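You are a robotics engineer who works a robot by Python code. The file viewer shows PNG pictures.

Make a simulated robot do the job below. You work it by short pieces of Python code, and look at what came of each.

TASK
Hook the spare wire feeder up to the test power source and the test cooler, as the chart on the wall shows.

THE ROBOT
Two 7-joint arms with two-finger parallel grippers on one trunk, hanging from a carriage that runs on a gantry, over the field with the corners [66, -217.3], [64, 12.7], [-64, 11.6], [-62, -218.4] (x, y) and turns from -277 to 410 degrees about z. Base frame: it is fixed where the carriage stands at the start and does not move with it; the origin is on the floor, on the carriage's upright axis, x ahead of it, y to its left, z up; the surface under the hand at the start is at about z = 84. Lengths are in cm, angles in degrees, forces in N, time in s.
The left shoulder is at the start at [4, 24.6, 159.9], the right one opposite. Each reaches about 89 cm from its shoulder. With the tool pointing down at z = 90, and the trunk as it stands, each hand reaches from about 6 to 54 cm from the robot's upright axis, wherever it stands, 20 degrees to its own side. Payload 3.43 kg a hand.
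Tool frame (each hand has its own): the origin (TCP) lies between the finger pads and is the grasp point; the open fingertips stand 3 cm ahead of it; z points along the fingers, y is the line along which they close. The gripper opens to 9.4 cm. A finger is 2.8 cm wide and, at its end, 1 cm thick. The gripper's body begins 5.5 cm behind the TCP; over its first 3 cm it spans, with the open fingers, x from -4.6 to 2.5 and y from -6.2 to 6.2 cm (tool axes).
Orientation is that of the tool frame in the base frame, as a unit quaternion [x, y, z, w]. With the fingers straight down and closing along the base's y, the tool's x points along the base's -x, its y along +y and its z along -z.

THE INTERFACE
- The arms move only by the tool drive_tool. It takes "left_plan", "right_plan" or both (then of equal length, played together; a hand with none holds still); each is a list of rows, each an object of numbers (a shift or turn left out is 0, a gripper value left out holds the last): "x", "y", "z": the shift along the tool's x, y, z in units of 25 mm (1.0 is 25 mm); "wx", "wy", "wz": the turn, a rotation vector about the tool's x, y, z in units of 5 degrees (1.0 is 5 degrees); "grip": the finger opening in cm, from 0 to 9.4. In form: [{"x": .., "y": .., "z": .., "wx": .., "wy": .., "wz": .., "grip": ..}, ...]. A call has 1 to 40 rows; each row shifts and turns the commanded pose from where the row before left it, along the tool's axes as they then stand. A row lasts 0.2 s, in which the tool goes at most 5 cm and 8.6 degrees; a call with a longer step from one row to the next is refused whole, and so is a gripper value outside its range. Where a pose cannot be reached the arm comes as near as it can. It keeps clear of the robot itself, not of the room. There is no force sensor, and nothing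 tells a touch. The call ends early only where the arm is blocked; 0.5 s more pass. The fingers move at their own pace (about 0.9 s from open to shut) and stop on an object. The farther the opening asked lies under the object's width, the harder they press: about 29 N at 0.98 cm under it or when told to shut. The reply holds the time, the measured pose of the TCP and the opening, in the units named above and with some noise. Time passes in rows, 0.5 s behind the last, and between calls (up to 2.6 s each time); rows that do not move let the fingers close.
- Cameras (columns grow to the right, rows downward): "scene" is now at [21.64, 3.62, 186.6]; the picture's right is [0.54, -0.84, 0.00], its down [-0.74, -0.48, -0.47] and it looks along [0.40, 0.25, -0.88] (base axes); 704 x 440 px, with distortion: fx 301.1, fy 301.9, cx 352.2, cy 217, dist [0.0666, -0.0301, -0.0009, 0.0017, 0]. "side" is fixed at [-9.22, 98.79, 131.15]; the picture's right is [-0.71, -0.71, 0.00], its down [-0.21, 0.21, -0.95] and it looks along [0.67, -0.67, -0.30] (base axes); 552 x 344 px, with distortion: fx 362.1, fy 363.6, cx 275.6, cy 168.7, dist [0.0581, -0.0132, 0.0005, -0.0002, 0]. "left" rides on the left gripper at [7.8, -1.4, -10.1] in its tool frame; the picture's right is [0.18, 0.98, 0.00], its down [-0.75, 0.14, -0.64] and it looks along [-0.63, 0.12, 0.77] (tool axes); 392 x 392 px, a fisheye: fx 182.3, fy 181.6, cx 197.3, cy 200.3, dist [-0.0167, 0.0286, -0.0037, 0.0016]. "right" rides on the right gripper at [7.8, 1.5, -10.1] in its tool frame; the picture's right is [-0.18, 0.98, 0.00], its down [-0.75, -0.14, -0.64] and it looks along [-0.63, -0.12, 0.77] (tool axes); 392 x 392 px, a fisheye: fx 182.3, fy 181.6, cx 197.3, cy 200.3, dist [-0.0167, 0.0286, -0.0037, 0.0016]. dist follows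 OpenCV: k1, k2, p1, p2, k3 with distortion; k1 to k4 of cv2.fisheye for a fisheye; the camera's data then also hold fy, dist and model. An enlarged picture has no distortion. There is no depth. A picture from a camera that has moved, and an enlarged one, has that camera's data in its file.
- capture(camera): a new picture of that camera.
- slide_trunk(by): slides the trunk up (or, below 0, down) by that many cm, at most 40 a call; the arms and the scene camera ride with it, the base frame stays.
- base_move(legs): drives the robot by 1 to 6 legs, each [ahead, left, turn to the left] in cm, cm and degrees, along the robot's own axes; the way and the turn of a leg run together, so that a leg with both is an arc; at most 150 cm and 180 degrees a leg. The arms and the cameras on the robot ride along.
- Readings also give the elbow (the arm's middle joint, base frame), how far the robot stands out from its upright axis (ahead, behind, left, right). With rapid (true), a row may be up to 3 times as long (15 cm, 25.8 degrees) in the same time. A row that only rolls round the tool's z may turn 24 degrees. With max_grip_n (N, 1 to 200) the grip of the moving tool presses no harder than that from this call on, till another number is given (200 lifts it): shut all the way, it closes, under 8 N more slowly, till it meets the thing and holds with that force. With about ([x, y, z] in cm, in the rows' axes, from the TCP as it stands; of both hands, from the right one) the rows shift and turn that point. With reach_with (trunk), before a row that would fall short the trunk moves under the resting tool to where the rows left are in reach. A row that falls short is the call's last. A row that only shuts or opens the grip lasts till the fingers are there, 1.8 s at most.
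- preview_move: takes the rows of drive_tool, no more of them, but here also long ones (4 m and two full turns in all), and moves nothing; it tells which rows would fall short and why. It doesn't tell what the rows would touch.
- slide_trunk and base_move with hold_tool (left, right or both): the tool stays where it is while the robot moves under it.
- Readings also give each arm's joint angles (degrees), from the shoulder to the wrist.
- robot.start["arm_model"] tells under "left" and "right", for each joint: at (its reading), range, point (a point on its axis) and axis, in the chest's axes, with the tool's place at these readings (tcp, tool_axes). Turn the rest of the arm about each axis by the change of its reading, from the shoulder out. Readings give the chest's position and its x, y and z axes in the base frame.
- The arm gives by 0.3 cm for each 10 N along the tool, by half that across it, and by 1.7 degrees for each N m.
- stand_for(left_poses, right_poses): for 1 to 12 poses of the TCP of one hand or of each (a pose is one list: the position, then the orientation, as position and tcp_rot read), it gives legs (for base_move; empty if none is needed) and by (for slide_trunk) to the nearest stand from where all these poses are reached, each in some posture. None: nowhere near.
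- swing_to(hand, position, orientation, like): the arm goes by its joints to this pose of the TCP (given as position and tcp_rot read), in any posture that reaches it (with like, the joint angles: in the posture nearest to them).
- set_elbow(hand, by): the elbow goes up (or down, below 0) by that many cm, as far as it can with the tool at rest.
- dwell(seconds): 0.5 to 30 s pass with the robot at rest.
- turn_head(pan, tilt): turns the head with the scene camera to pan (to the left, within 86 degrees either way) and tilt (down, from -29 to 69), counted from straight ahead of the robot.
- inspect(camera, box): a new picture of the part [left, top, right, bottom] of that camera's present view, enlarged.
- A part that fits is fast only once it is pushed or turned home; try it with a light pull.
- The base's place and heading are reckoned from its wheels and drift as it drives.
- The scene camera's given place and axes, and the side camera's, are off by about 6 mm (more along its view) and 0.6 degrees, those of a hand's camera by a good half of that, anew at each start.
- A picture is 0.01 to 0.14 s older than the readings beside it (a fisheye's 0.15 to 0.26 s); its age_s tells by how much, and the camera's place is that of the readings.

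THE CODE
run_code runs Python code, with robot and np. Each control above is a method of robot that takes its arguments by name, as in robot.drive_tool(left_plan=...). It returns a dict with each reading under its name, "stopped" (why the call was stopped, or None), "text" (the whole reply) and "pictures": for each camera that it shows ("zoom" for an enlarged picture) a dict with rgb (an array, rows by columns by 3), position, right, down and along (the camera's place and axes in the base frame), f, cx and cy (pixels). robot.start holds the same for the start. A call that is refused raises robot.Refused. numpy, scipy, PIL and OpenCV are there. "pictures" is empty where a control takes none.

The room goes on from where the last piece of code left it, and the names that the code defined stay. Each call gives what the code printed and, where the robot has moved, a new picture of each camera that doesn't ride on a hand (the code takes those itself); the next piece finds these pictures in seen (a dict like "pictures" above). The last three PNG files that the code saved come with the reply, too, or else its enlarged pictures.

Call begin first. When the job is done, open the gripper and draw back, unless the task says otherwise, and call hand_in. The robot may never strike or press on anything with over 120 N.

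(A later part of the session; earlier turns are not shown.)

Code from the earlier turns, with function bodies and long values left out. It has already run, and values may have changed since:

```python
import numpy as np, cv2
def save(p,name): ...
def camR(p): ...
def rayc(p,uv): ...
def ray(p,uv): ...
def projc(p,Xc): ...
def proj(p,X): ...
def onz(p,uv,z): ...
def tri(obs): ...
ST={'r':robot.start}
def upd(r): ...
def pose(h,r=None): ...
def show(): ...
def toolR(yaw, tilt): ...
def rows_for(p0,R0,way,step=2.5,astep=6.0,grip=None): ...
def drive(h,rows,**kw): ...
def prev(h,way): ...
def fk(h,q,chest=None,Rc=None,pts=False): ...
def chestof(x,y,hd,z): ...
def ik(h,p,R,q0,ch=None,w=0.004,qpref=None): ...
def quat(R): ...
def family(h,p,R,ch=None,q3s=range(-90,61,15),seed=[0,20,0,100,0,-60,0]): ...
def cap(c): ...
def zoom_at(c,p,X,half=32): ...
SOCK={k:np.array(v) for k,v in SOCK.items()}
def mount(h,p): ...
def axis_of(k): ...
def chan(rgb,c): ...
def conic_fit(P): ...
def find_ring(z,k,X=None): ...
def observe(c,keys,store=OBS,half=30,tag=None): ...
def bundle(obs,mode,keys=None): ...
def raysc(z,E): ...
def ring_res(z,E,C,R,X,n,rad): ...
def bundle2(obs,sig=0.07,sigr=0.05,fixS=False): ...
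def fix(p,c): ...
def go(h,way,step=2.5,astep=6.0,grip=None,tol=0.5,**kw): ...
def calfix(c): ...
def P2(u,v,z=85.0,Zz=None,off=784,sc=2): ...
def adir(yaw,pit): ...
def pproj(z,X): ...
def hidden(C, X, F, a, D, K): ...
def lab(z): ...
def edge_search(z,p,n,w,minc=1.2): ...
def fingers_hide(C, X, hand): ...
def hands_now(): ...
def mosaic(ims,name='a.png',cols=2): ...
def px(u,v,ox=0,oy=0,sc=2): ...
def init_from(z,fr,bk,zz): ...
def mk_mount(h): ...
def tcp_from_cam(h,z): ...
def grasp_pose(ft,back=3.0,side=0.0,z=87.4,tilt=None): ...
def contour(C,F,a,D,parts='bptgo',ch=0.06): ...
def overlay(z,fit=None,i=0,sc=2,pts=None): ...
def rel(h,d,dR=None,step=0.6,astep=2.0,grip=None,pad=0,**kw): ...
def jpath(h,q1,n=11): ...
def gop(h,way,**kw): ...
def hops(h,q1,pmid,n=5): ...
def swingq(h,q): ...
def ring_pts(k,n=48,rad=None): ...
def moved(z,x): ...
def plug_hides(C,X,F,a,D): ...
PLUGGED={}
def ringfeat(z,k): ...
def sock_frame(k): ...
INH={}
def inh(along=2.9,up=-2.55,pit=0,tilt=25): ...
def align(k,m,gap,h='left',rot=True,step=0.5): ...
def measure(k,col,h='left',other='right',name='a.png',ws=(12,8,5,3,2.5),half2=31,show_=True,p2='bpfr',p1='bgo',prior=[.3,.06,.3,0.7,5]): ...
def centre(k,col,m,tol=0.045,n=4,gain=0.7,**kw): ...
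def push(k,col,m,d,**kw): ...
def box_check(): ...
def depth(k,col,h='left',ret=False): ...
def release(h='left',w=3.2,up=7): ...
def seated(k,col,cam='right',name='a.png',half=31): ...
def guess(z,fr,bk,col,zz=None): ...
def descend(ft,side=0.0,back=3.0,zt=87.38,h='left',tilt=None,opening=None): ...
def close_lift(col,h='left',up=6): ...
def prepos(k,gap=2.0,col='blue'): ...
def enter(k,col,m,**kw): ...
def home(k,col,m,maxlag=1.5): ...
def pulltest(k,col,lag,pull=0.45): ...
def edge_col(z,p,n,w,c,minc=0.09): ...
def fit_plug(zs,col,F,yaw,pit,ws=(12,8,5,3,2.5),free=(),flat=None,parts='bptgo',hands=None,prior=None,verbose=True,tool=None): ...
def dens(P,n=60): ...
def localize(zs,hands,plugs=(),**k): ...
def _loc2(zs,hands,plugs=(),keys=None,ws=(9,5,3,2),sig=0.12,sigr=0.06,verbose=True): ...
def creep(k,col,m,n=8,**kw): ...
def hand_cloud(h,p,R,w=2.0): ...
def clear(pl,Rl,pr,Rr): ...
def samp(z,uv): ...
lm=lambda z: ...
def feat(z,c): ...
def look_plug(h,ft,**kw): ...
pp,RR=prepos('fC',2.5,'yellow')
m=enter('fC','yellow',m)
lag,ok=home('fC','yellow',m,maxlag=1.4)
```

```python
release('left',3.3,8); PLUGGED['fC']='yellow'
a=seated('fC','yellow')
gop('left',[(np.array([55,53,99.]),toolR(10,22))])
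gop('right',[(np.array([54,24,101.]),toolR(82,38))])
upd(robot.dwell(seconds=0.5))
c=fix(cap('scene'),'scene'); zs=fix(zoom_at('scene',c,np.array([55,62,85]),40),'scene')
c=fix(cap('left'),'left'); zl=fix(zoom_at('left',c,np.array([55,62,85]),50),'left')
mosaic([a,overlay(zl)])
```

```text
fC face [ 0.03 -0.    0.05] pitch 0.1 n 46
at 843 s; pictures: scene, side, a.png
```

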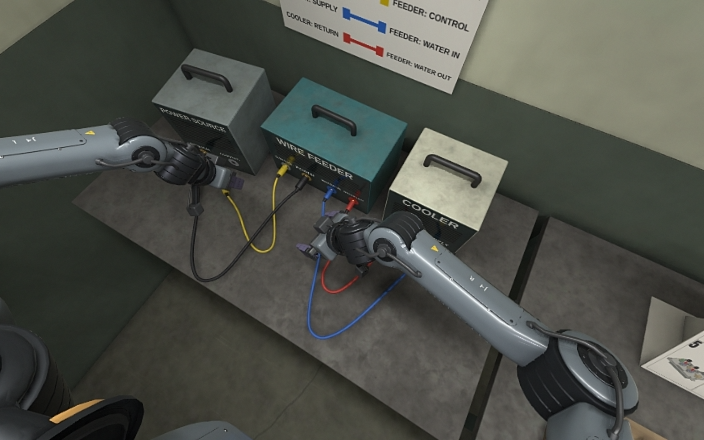

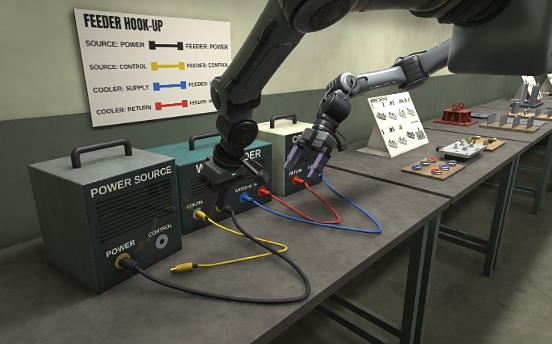

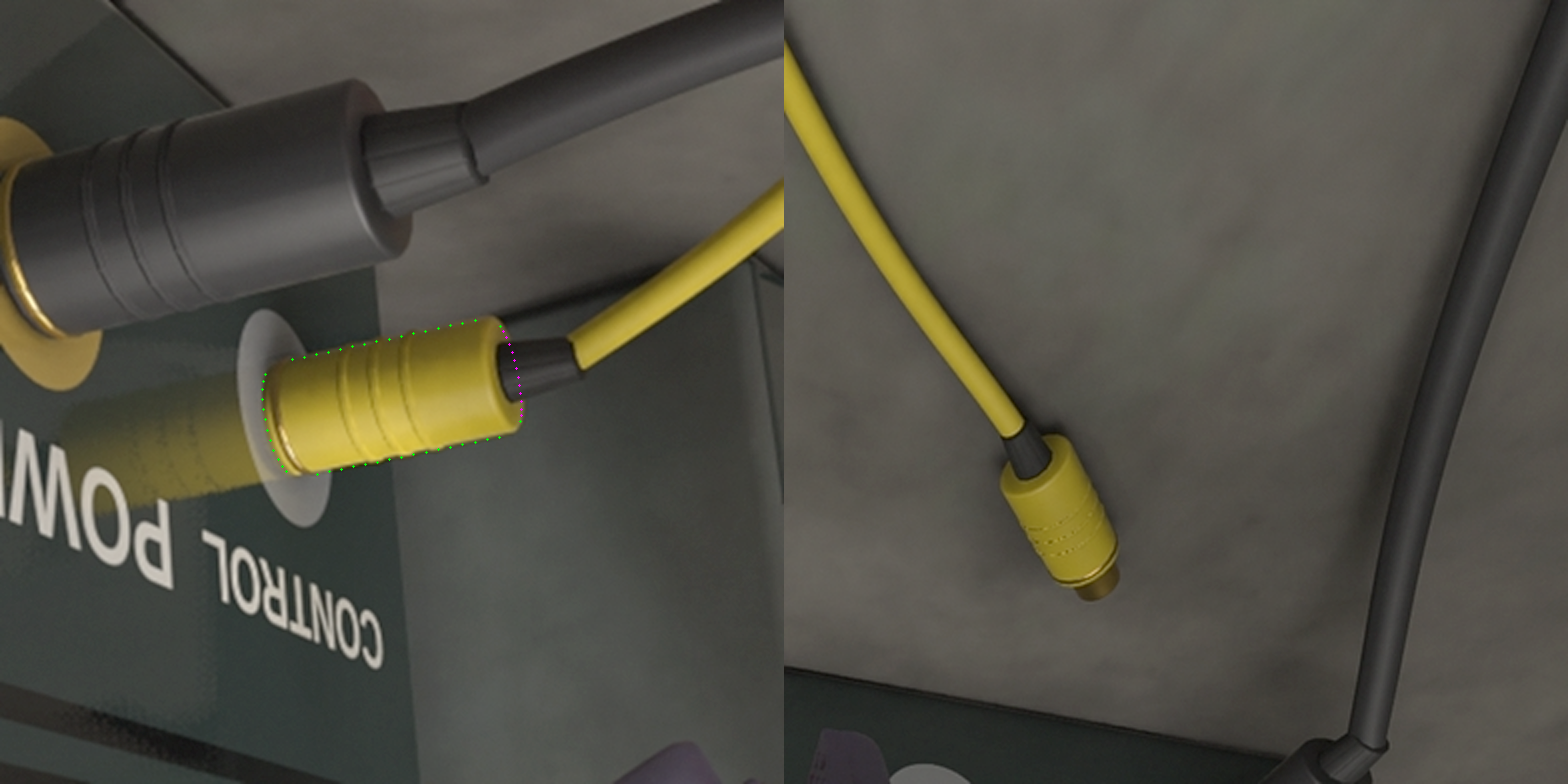

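```python
g=guess(zl,px(1086,558,784),px(1030,466,784),'yellow')
ft=fit_plug([zl],'yellow',g['F'],g['yaw'],0,ws=(8,5,3,2.5),prior=[1,1,0.03,15,0.5],parts='bptgo')
gp,gR=grasp_pose(ft,3.1,0,87.45); print(gp)
A=axis_of('sC'); Cc=hand_cloud('left',gp,gR,3.5); print('to source face',((SOCK['sC']-Cc)@A).min())
for u in [(1370,735),(1400,560),(1430,400),(1480,220)]: print([np.round(onz(zl,px(*u,784),z_),1) for z_ in (85,87,89)])
way=[(np.array([54.5,57,97.]),toolR(30,25)),(gp+[0,0,7],gR)]
print(prev('left',way+[(gp,gR)]))
mosaic([overlay(zl,ft)])
```

```text
guess [56.74 63.39 84.9 ] 61.4 3.45
yellow F [56.81 63.44 84.9 ] yaw 59.3 pit -0.5 {} n [69] inl 65 med 0.44
[55.23 60.77 87.45]
to source face 2.7213736865841676
[array([58.7, 76.2, 85. ]), array([57.3, 73.7, 87. ]), array([55.9, 71.2, 89. ])]
[array([53.6, 70.8, 85. ]), array([52.7, 68.8, 87. ]), array([51.8, 66.8, 89. ])]
[array([50.4, 67.4, 85. ]), array([49.8, 65.7, 87. ]), array([49.2, 64.1, 89. ])]
[array([47.7, 65. , 85. ]), array([47.3, 63.5, 87. ]), array([47. , 62.1, 89. ])]
every row is in reach
at 843 s; pictures: scene, side, a.png
```

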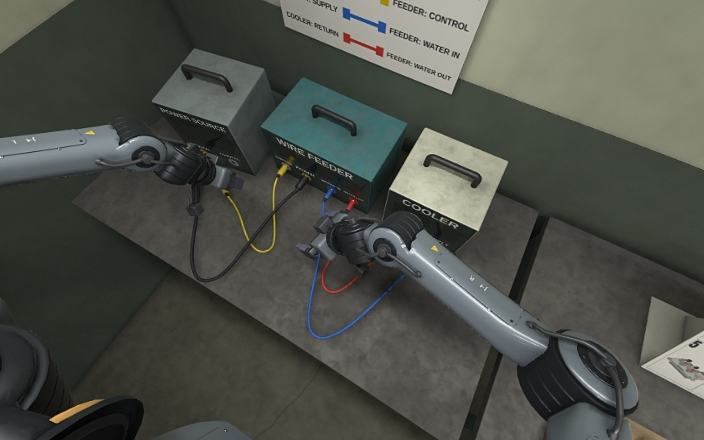

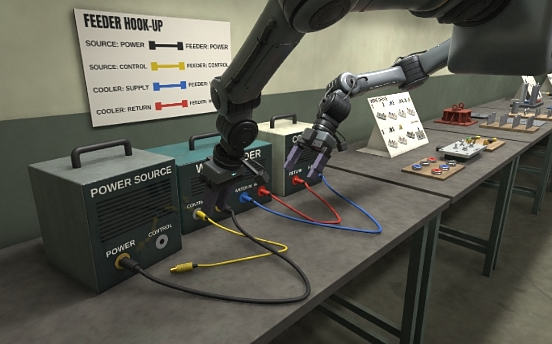

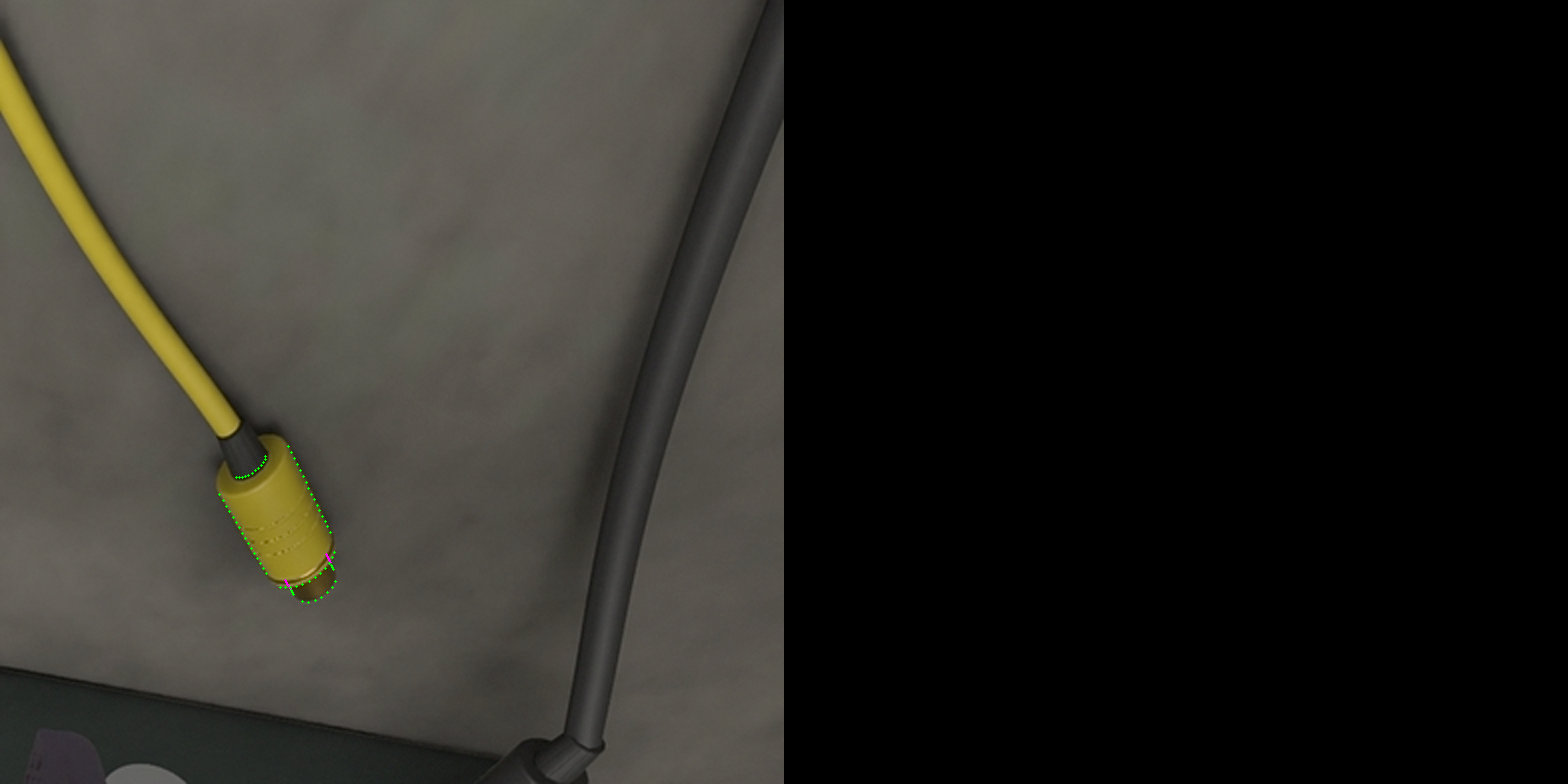

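```python
gop('left',way,grip=4.0,step=1.5,astep=4); upd(robot.dwell(seconds=0.8)); print(ST['r']['left_joint angles'],ST['r']['left_elbow'])
f2,z,t,R=look_plug('left',ft,ws=(9,6,4,3,2.5),prior=[0.5,0.5,0.03,6,0.5]); o=overlay(z,f2)
ft=f2
a,b=descend(ft,0.0,3.15,zt=87.45,opening=3.5); print(ST['r']['left_joint angles'])
mosaic([a,b])
```

```text
[55.5, 76.3, -92.2, 89.2, -44.1, -30.4, 156.6] [27.37, 58.14, 135.87]
yellow F [56.87 63.46 84.9 ] yaw 58.5 pit -1.2 {} n [67] inl 47 med 0.54
yellow F [56.64 63.37 85.03] yaw 58.3 pit -0.2 {} n [43] inl 23 med 0.77
correction [ 0.04 -0.15 -2.36]
down at [55.13 60.69 87.39]
[51.5, 69.0, -97.6, 79.2, -34.2, -28.2, 154.6]
at 851 s; pictures: scene, side, a.png
```

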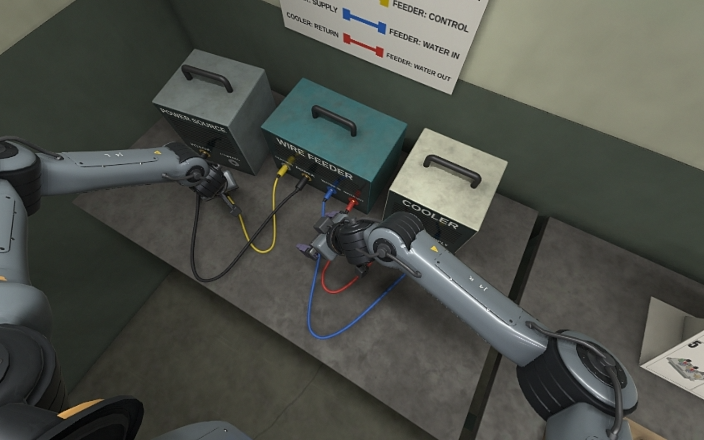

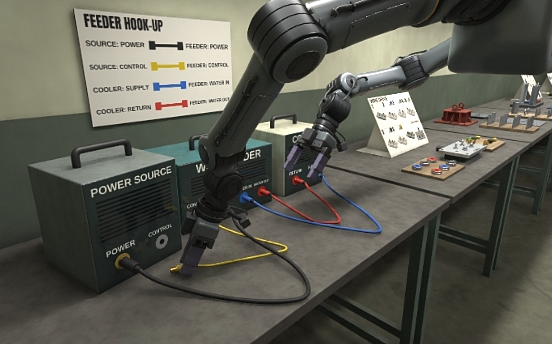

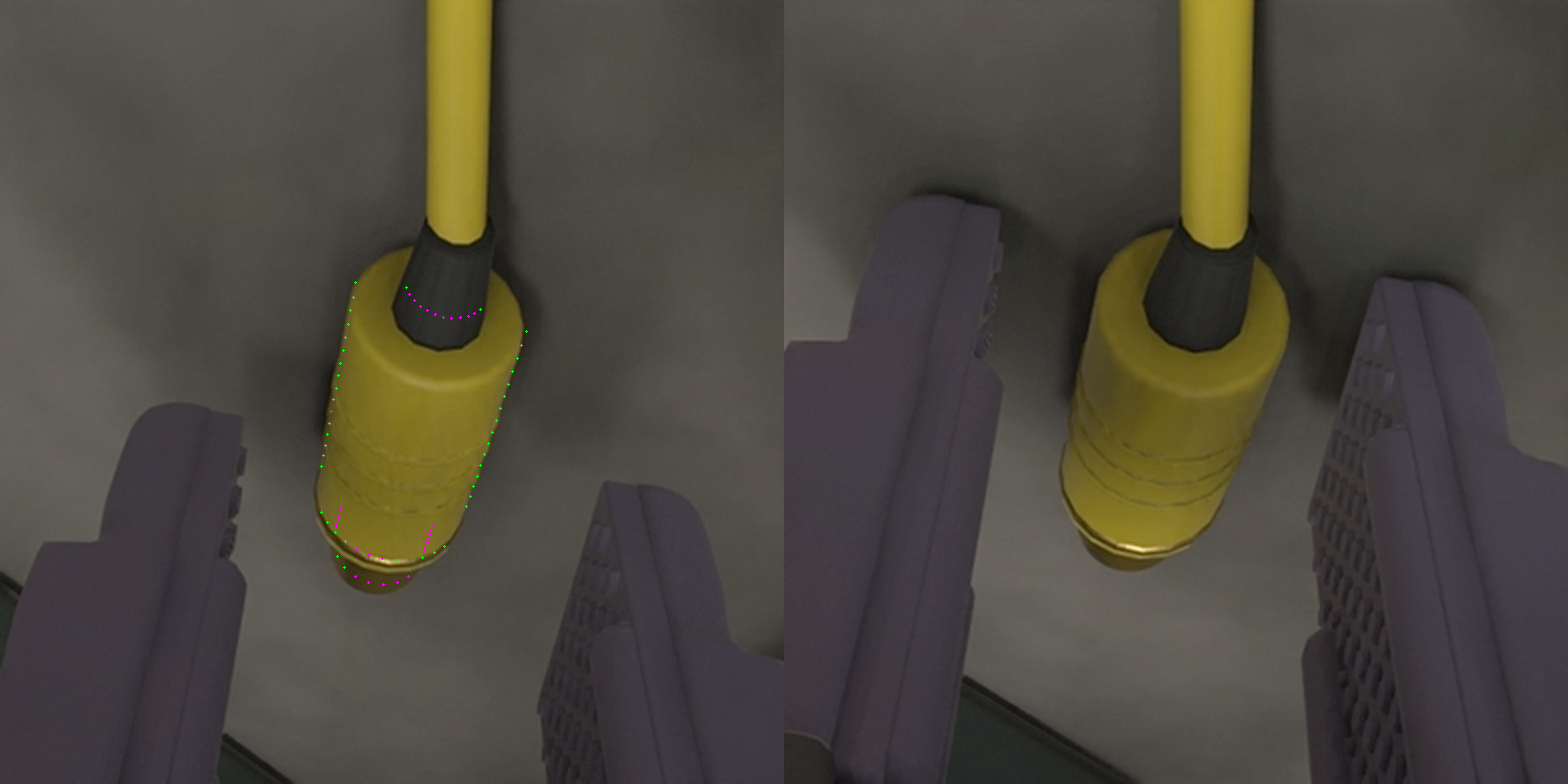

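```python
c=fix(cap('left'),'left'); z=fix(zoom_at('left',c,ft['F']-ft['a']*1.5,42),'left'); t,R=tcp_from_cam('left',z)
sd=fix(cap('side'),'side')
f3=fit_plug([z],'yellow',ft['F'],ft['yaw'],-5,ws=(16,10,6,4,3,2.5),prior=[0.5,0.5,0.06,5,8],parts='bptgo',hands=[(t,R,3.2)])
d=f3['F']-t; print('along',d@adir(f3['yaw'],0),'up',d[2]); o=overlay(z,f3)
c_=close_lift('yellow',up=3.5)
c=fix(cap('left'),'left'); t2,R2=tcp_from_cam('left',c); z=fix(zoom_at('left',c,t2+R2@np.array([-0.3,0,3.0]),42),'left'); t2,R2=tcp_from_cam('left',z)
Ft=R.T@(f3['F']-t); Ft[1]=-0.08; at=R.T@f3['a']; at[1]=0; a0=R2@at
f4=fit_plug([z],'yellow',t2+R2@Ft,np.degrees(np.arctan2(a0[1],a0[0])),f3['pit'],ws=(16,10,6,4,3,2.5),prior=[0.3,0.3,0.1,1,8],parts='bgo',hands=[(t2,R2,1.78)])
print(Ft,R2.T@(f4['F']-t2),R2.T@f4['a'])
mosaic([o,overlay(z,f4)])
```

```text
yellow F [56.67 63.17 84.95] yaw 59.4 pit -7.0 {} n [57] inl 48 med 0.49
along 2.955546183357792 up -2.5063017093829814
width 1.68
width 1.68
yellow F [56.89 63.49 88.49] yaw 58.5 pit -1.8 {} n [30] inl 28 med 0.32
[-1.63 -0.08  3.52] [-1.9 -0.1  3.6] [-0.89 -0.    0.45]
at 855 s; pictures: scene, side, a.png
```

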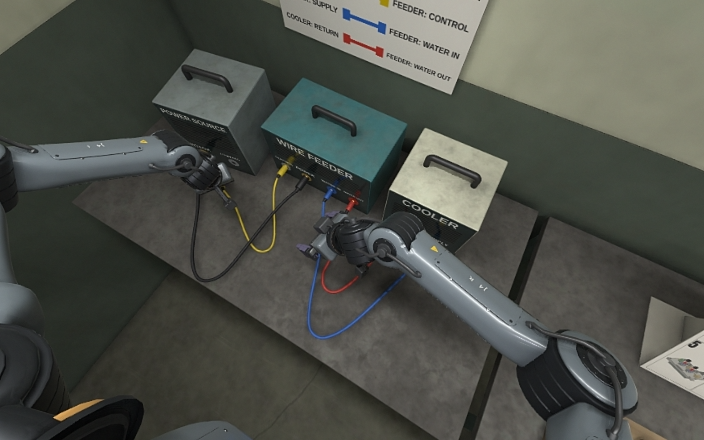

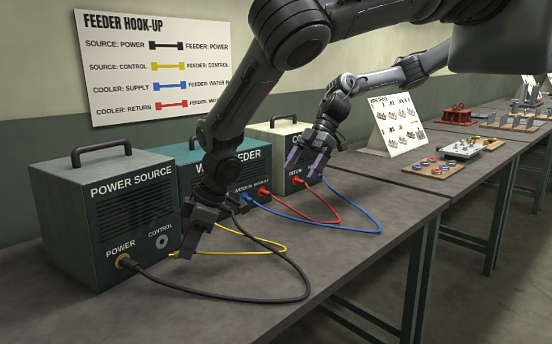

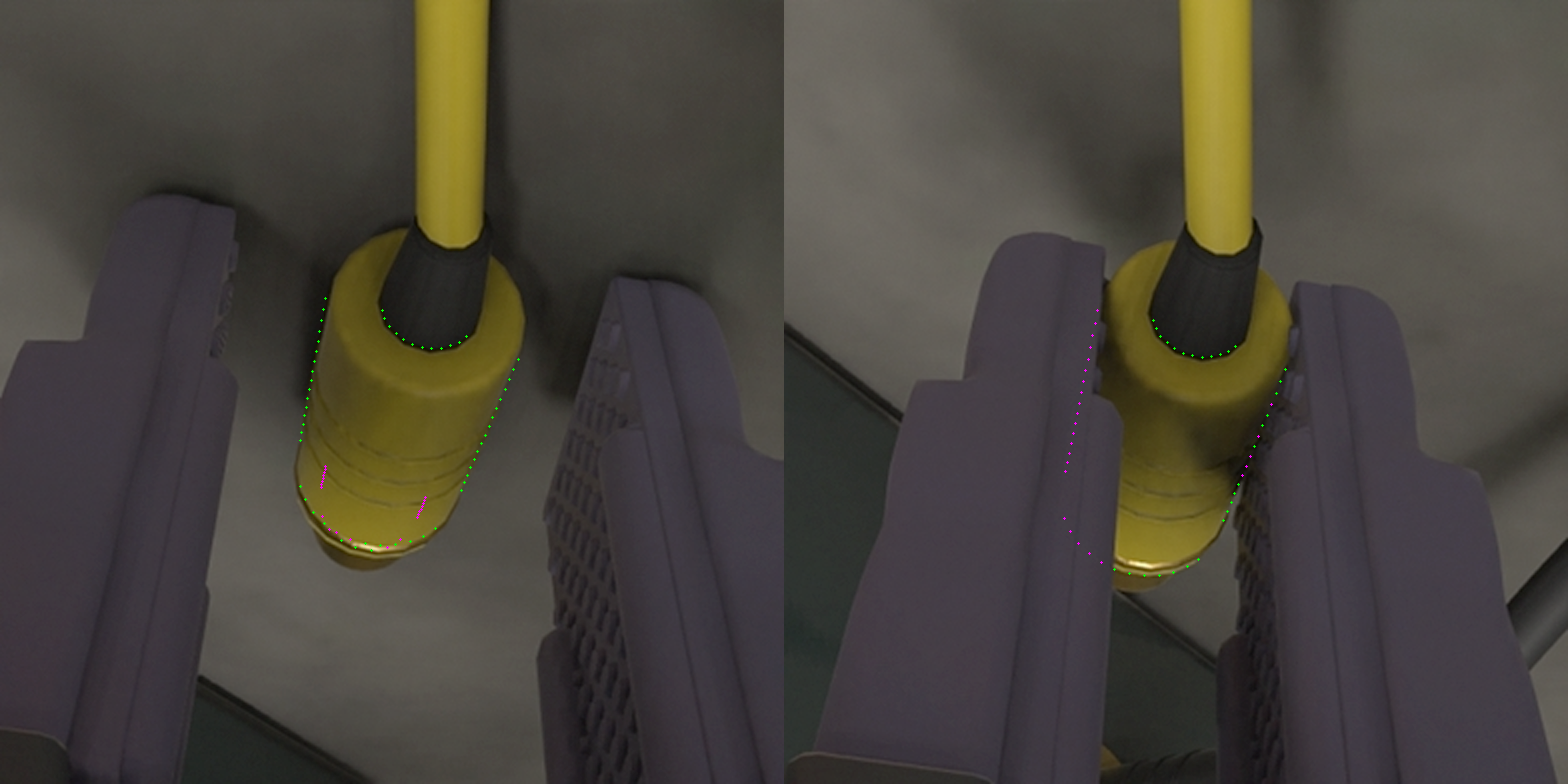

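```python
INH['F']=np.array([-1.88,-0.09,3.6]); INH['a']=np.array([-0.89,0,0.456])
pp,RR=prepos('sC',2.5,'yellow'); print(pp)
gop('left',[(pp-axis_of('sC')*1.8,RR),(pp,RR)],step=0.8,astep=3)
gop('right',[(np.array([56,31,98.5]),toolR(82,42))],grip=9.4)
upd(robot.dwell(seconds=1.0)); print(clear(*pose('left'),*pose('right')),ST['r']['left_width'],ST['r']['chest position'],ST['r']['left_joint angles'])
m=measure('sC','yellow',half2=26)
```

```text
[56.85 61.69 91.36]
(np.float64(20.1), array([54.4, 34.5, 96.9])) 1.68 [14.22, 1.5, 142.37] [51.2, 78.8, -98.5, 81.7, -16.6, -7.0, 101.7]
yellow F [60.24 62.29 88.76] yaw 10.6 pit 0.4 {} n [30, 36] inl 60 med 0.27
TIP along,left,up [-2.36  0.1  -0.24] FACE [-3.41  0.09 -0.24] dyaw 0.4 pitch 0.4 | in tool F [-2.01 -0.06  3.75] a [-0.9   0.    0.45]
at 862 s; pictures: scene, side, a.png
```

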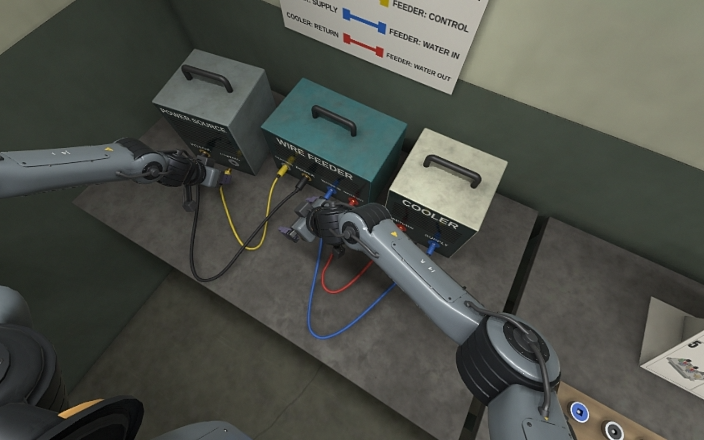

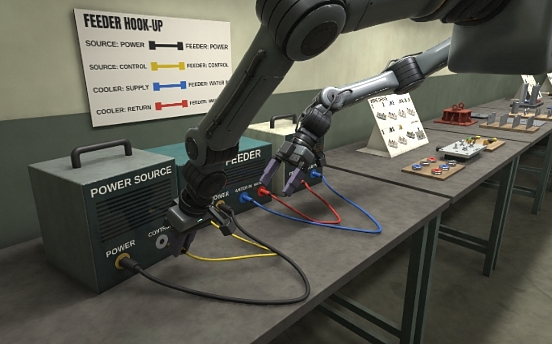

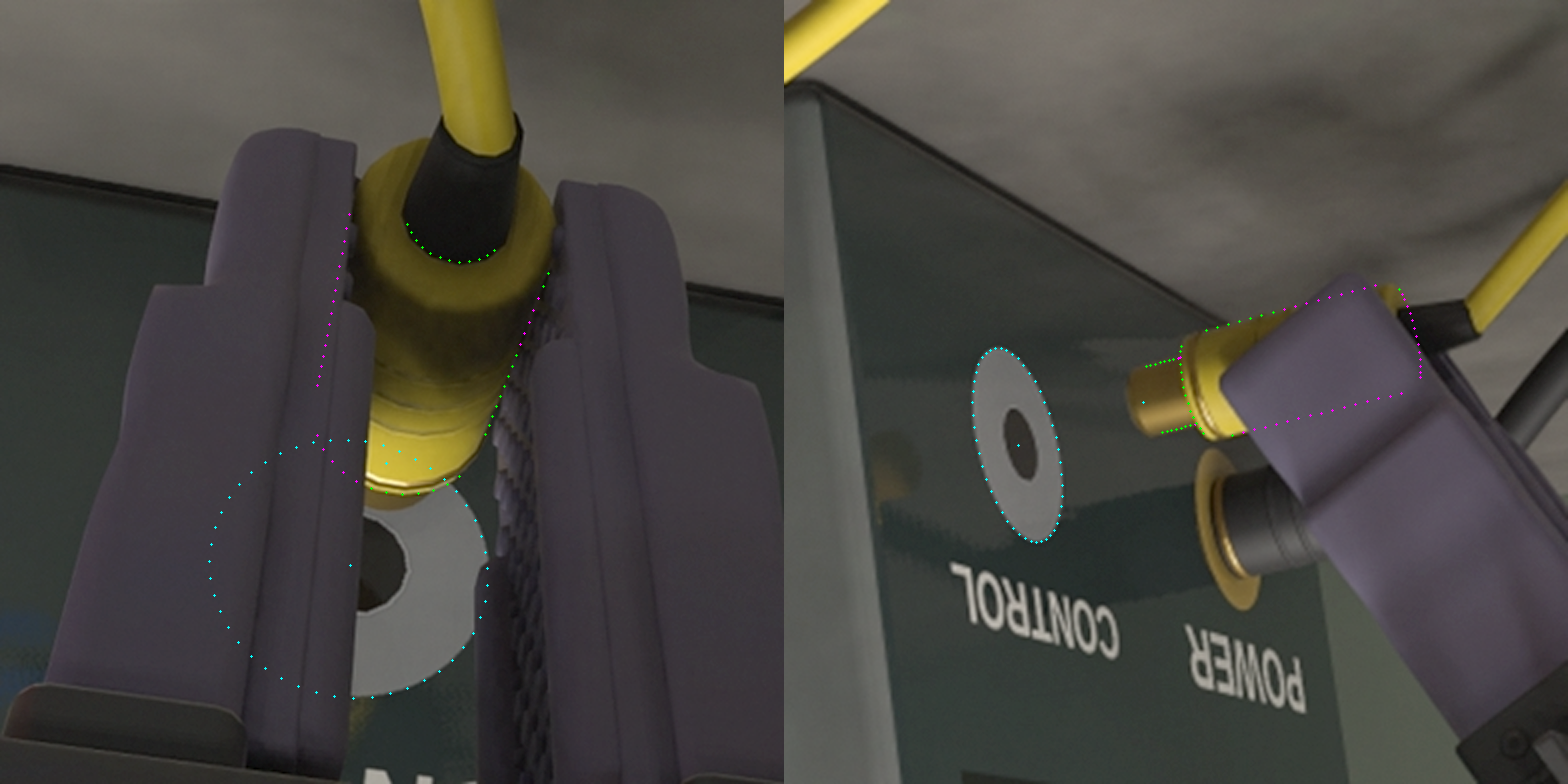

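```python
m=enter('sC','yellow',m,half2=26)
```

```text
moved [1.67 0.23 0.27] read [1.68 0.17 0.49]
yellow F [61.94 62.4  89.16] yaw 10.0 pit 0.5 {} n [31, 37] inl 59 med 0.35
TIP along,left,up [-0.67 -0.1   0.16] FACE [-1.72 -0.1   0.15] dyaw -0.2 pitch 0.5 | in tool F [-2.01 -0.08  3.74] a [-0.9   0.    0.44]
moved [ 0.35  0.17 -0.16] read [ 0.42  0.18 -0.19]
yellow F [62.34 62.53 89.04] yaw 9.8 pit 0.4 {} n [30, 37] inl 62 med 0.33
TIP along,left,up [-0.26 -0.05  0.04] FACE [-1.31 -0.04  0.03] dyaw -0.3 pitch 0.4 | in tool F [-2.02 -0.07  3.75] a [-0.9   0.    0.44]
yellow F [62.32 62.61 88.97] yaw 9.8 pit 0.5 {} n [31, 37] inl 60 med 0.38
TIP along,left,up [-0.27  0.03 -0.03] FACE [-1.32  0.03 -0.04] dyaw -0.3 pitch 0.5 | in tool F [-2.01 -0.07  3.75] a [-0.9   0.    0.44]
push 0.72 [0.44 0.08 0.02]
yellow F [62.77 62.67 89.  ] yaw 9.6 pit 1.0 {} n [30, 37] inl 63 med 0.37
TIP along,left,up [0.19 0.   0.01] FACE [-0.86  0.01 -0.01] dyaw -0.5 pitch 1.0 | in tool F [-2.03 -0.08  3.72] a [-0.9  -0.    0.43]
at 869 s; pictures: scene, side, a.png
```

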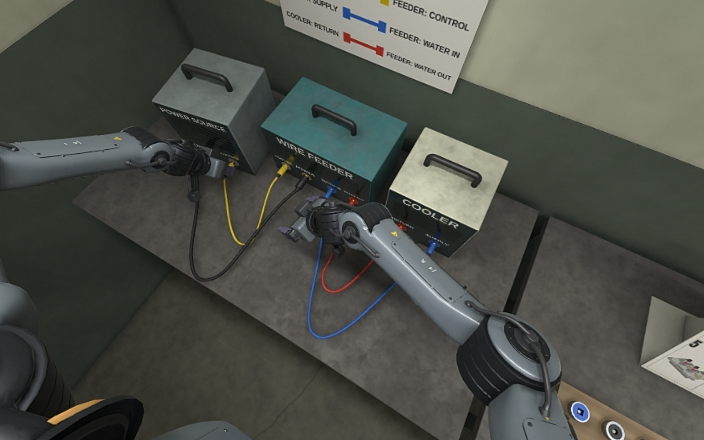

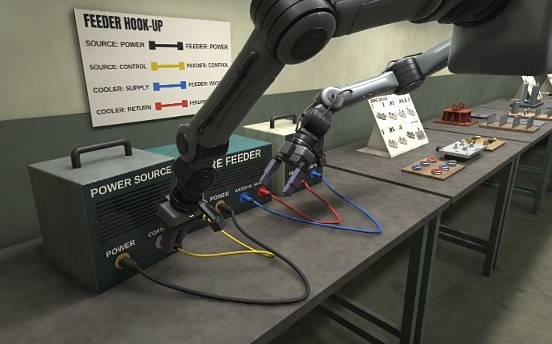

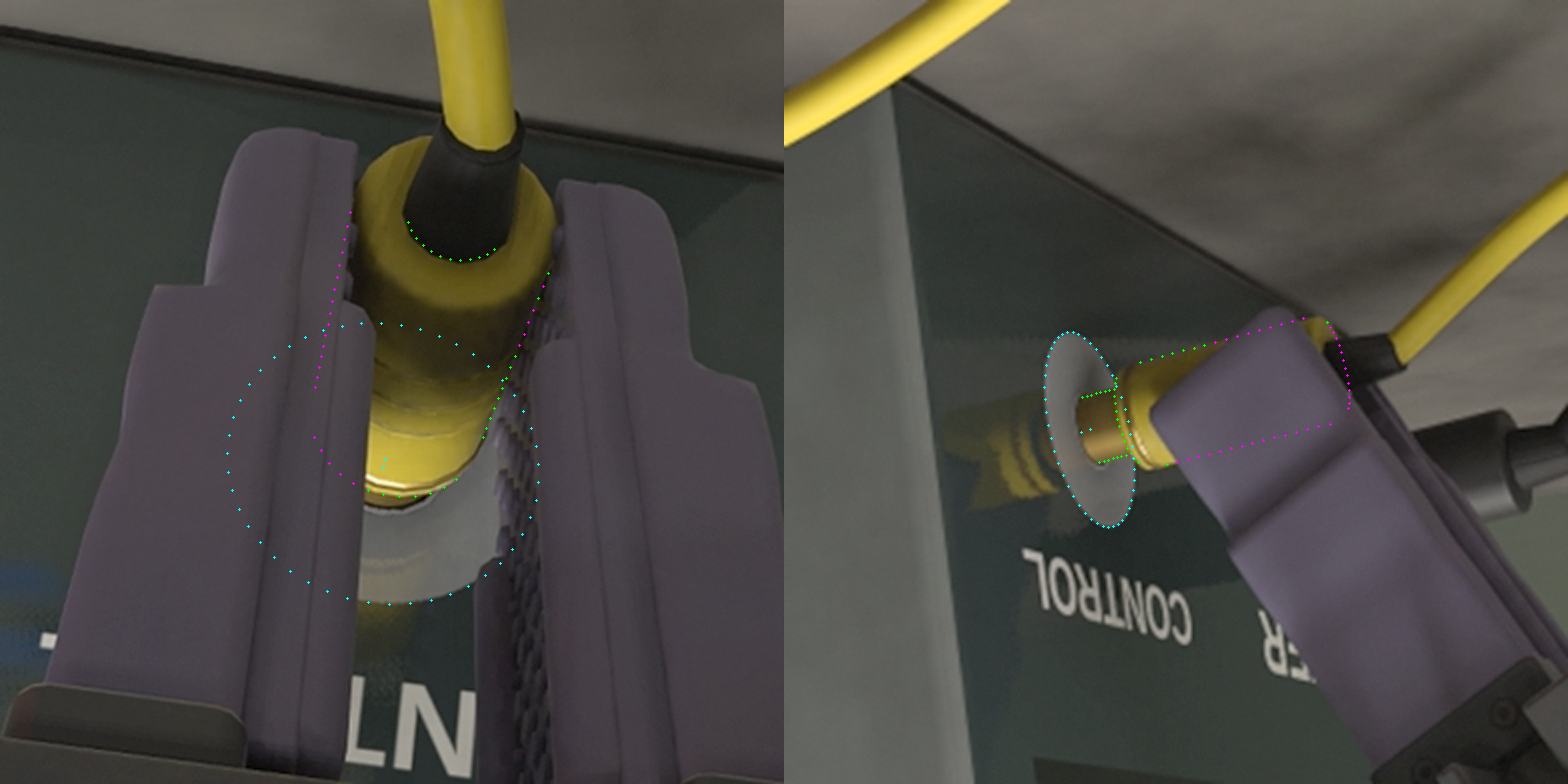

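```python
lag,ok=home('sC','yellow',m,maxlag=1.4); print(lag,ok)
if ok: print('held',pulltest('sC','yellow',lag))
mosaic([seated('sC','yellow',half=26)])
```

```text
face [-0.859, 0.011, -0.011] slip {'g': -0.003, 'o': 0.057} chest [14.13, 1.58, 142.14]
face [-0.518, 0.018, -0.02] slip {'g': 0.014, 'o': 0.04} chest [14.01, 1.52, 142.2]
   lag 0.26
face [-0.431, 0.041, -0.099] slip {'g': 0.107, 'o': 0.015} chest [13.96, 1.51, 142.2]
   lag 0.47
face [-0.37, 0.028, -0.193] slip {'g': 0.22, 'o': -0.039} chest [14.13, 1.52, 142.19]
   lag 0.71
face [-0.323, 0.027, -0.221] slip {'g': 0.241, 'o': -0.055} chest [14.1, 1.52, 142.19]
   lag 0.96
face [0.037, 0.021, -0.231] slip {'g': 0.286, 'o': -0.067} chest [14.1, 1.52, 142.19]
   lag 0.90
face [0.048, 0.026, -0.242] slip {'g': 0.296, 'o': -0.084} chest [13.92, 1.43, 142.08]
1.0431972998654118 True
face [0.049, 0.026, -0.242] slip {'g': 0.298, 'o': -0.077} chest [13.92, 1.43, 142.08]
pulled: face [0.048, 0.017, -0.232] slip {'g': 0.254, 'o': -0.066} chest [14.32, 1.45, 142.23]
face [0.033, 0.006, -0.215] slip {'g': 0.252, 'o': -0.069} chest [14.24, 1.57, 142.14]
held True
sC face [-0.01  0.    0.01] pitch 4.4 n 21
at 880 s; pictures: scene, side, a.png
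```

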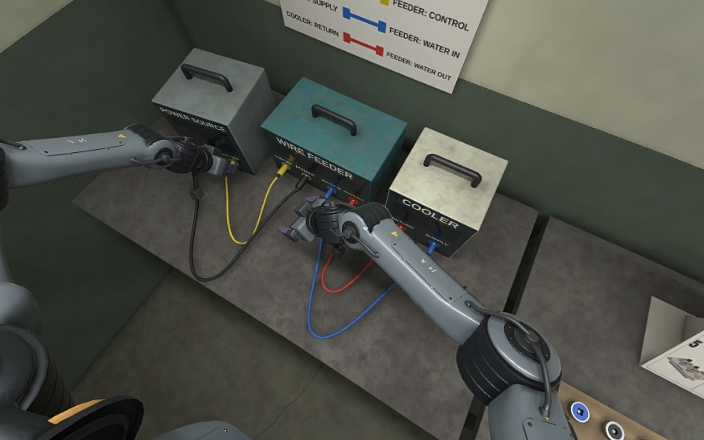

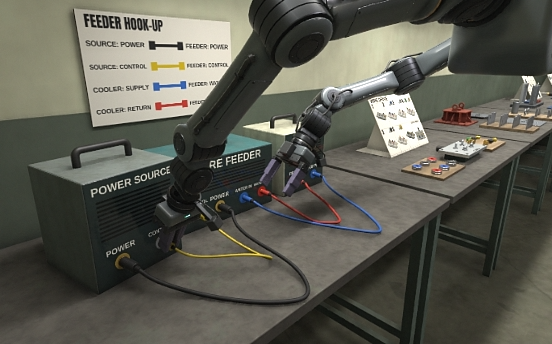

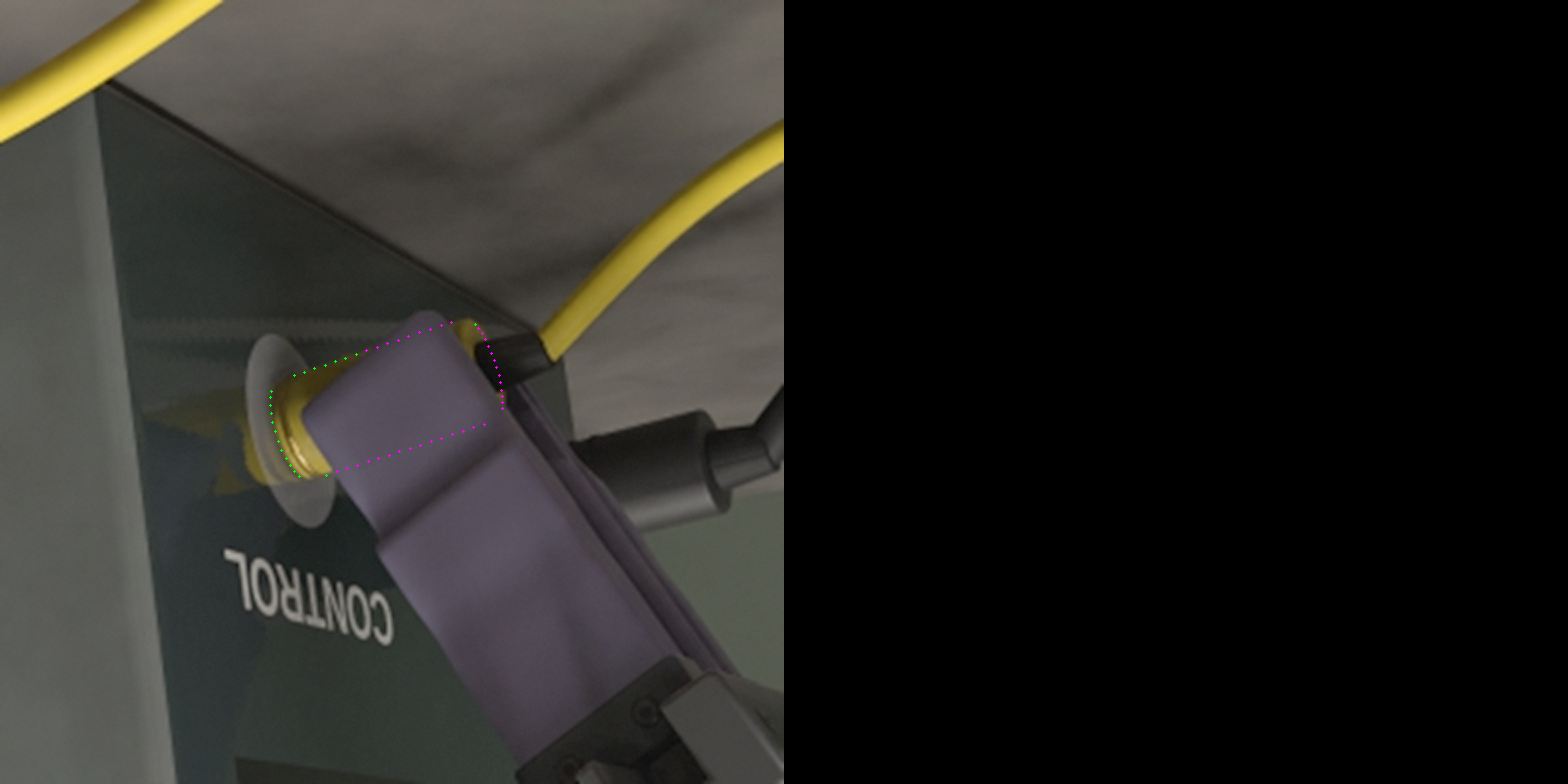

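```python
A=axis_of('sC')
for i in range(3):
    rel('left',np.array([0,0,0.15])+A*0.05,step=0.1); upd(robot.dwell(seconds=0.8)); e=depth('sC','yellow')
    a=seated('sC','yellow',half=26)
    if e[2]>-0.06: break
mosaic([a])
```

```text
face [0.026, 0.008, -0.207] slip {'g': 0.249, 'o': -0.081} chest [14.22, 1.54, 142.14]
sC face [-0.01  0.    0.  ] pitch 3.6 n 21
face [0.025, 0.011, -0.202] slip {'g': 0.249, 'o': -0.069} chest [14.2, 1.53, 142.14]
sC face [-0.01  0.    0.01] pitch 3.9 n 21
face [0.035, 0.011, 0.002] slip {'g': -0.028, 'o': -0.017} chest [14.19, 1.54, 142.14]
sC face [-0.01  0.    0.04] pitch 0.1 n 21
at 884 s; pictures: scene, side, a.png
```

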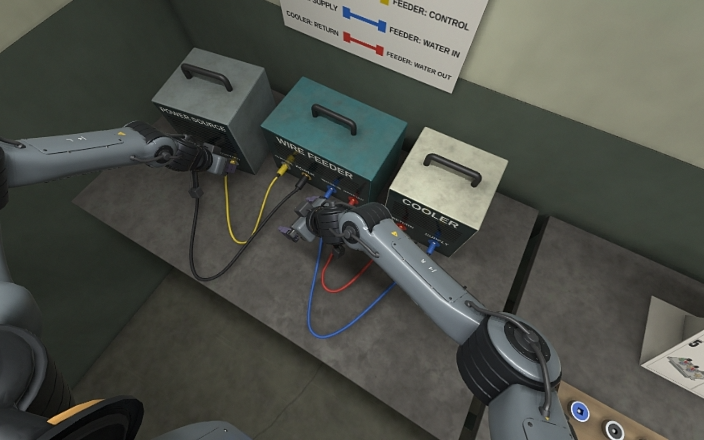

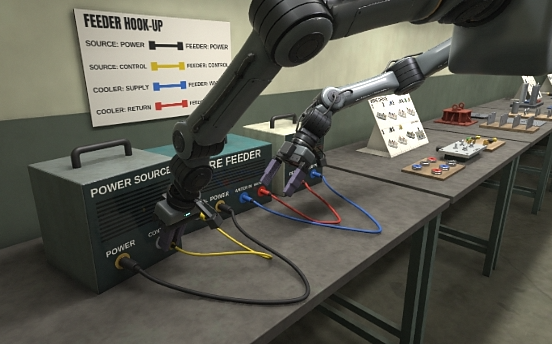

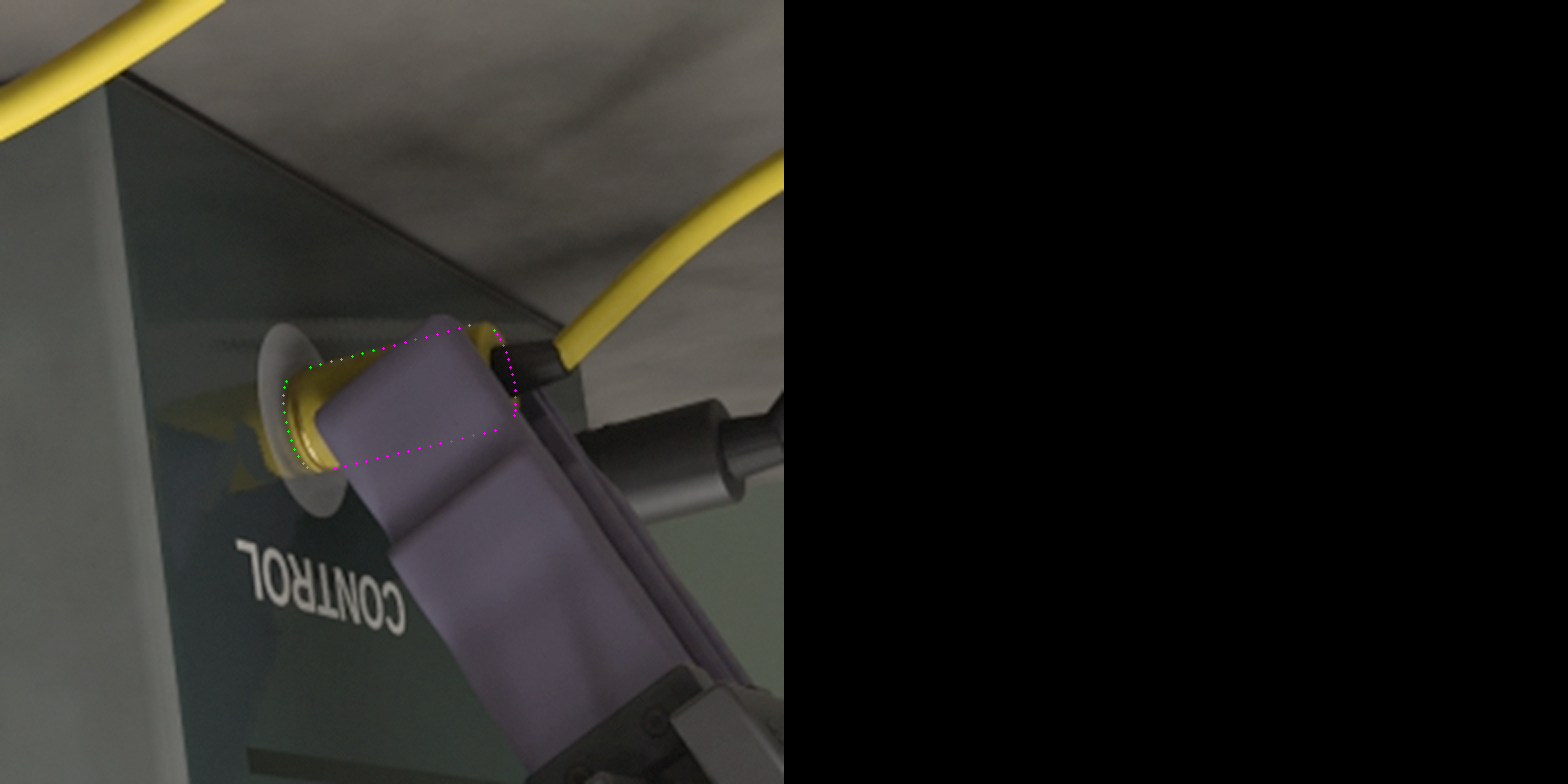

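```python
release('left',3.3,9); PLUGGED['sC']='yellow'
gop('left',[(np.array([48,60,103.]),toolR(8,25))],grip=9.4); upd(robot.dwell(seconds=1.0))
ims=[seated('sC','yellow',half=22),seated('sP','black',half=22),seated('fC','yellow',half=28),seated('fP','black',half=36)]
mosaic(ims,'a.png')
gop('right',[(np.array([60,6,97.]),toolR(82,33))]); upd(robot.dwell(seconds=0.6))
ims=[seated('fI','blue',half=28),seated('fO','red',half=31)]
gop('right',[(np.array([60,-18,97.]),toolR(82,33))]); upd(robot.dwell(seconds=0.6))
ims+=[seated('cR','red',half=28),seated('cS','blue',half=31)]
mosaic(ims,'b.png')
```

```text
sC face [-0.01  0.    0.04] pitch -0.8 n 46
sP face [-0.04  0.01  0.03] pitch 1.2 n 48
fC face [ 0.03 -0.    0.04] pitch -0.3 n 46
fP face [-0.07  0.   -0.01] pitch 0.6 n 46
fI face [-0.    0.    0.03] pitch 0.6 n 45
fO face [-0.02 -0.    0.01] pitch 0.8 n 43
cR face [-0.01  0.    0.04] pitch 0.9 n 45
cS face [-0.03  0.    0.03] pitch 0.5 n 41
at 897 s; pictures: scene, side, a.png, b.png
```

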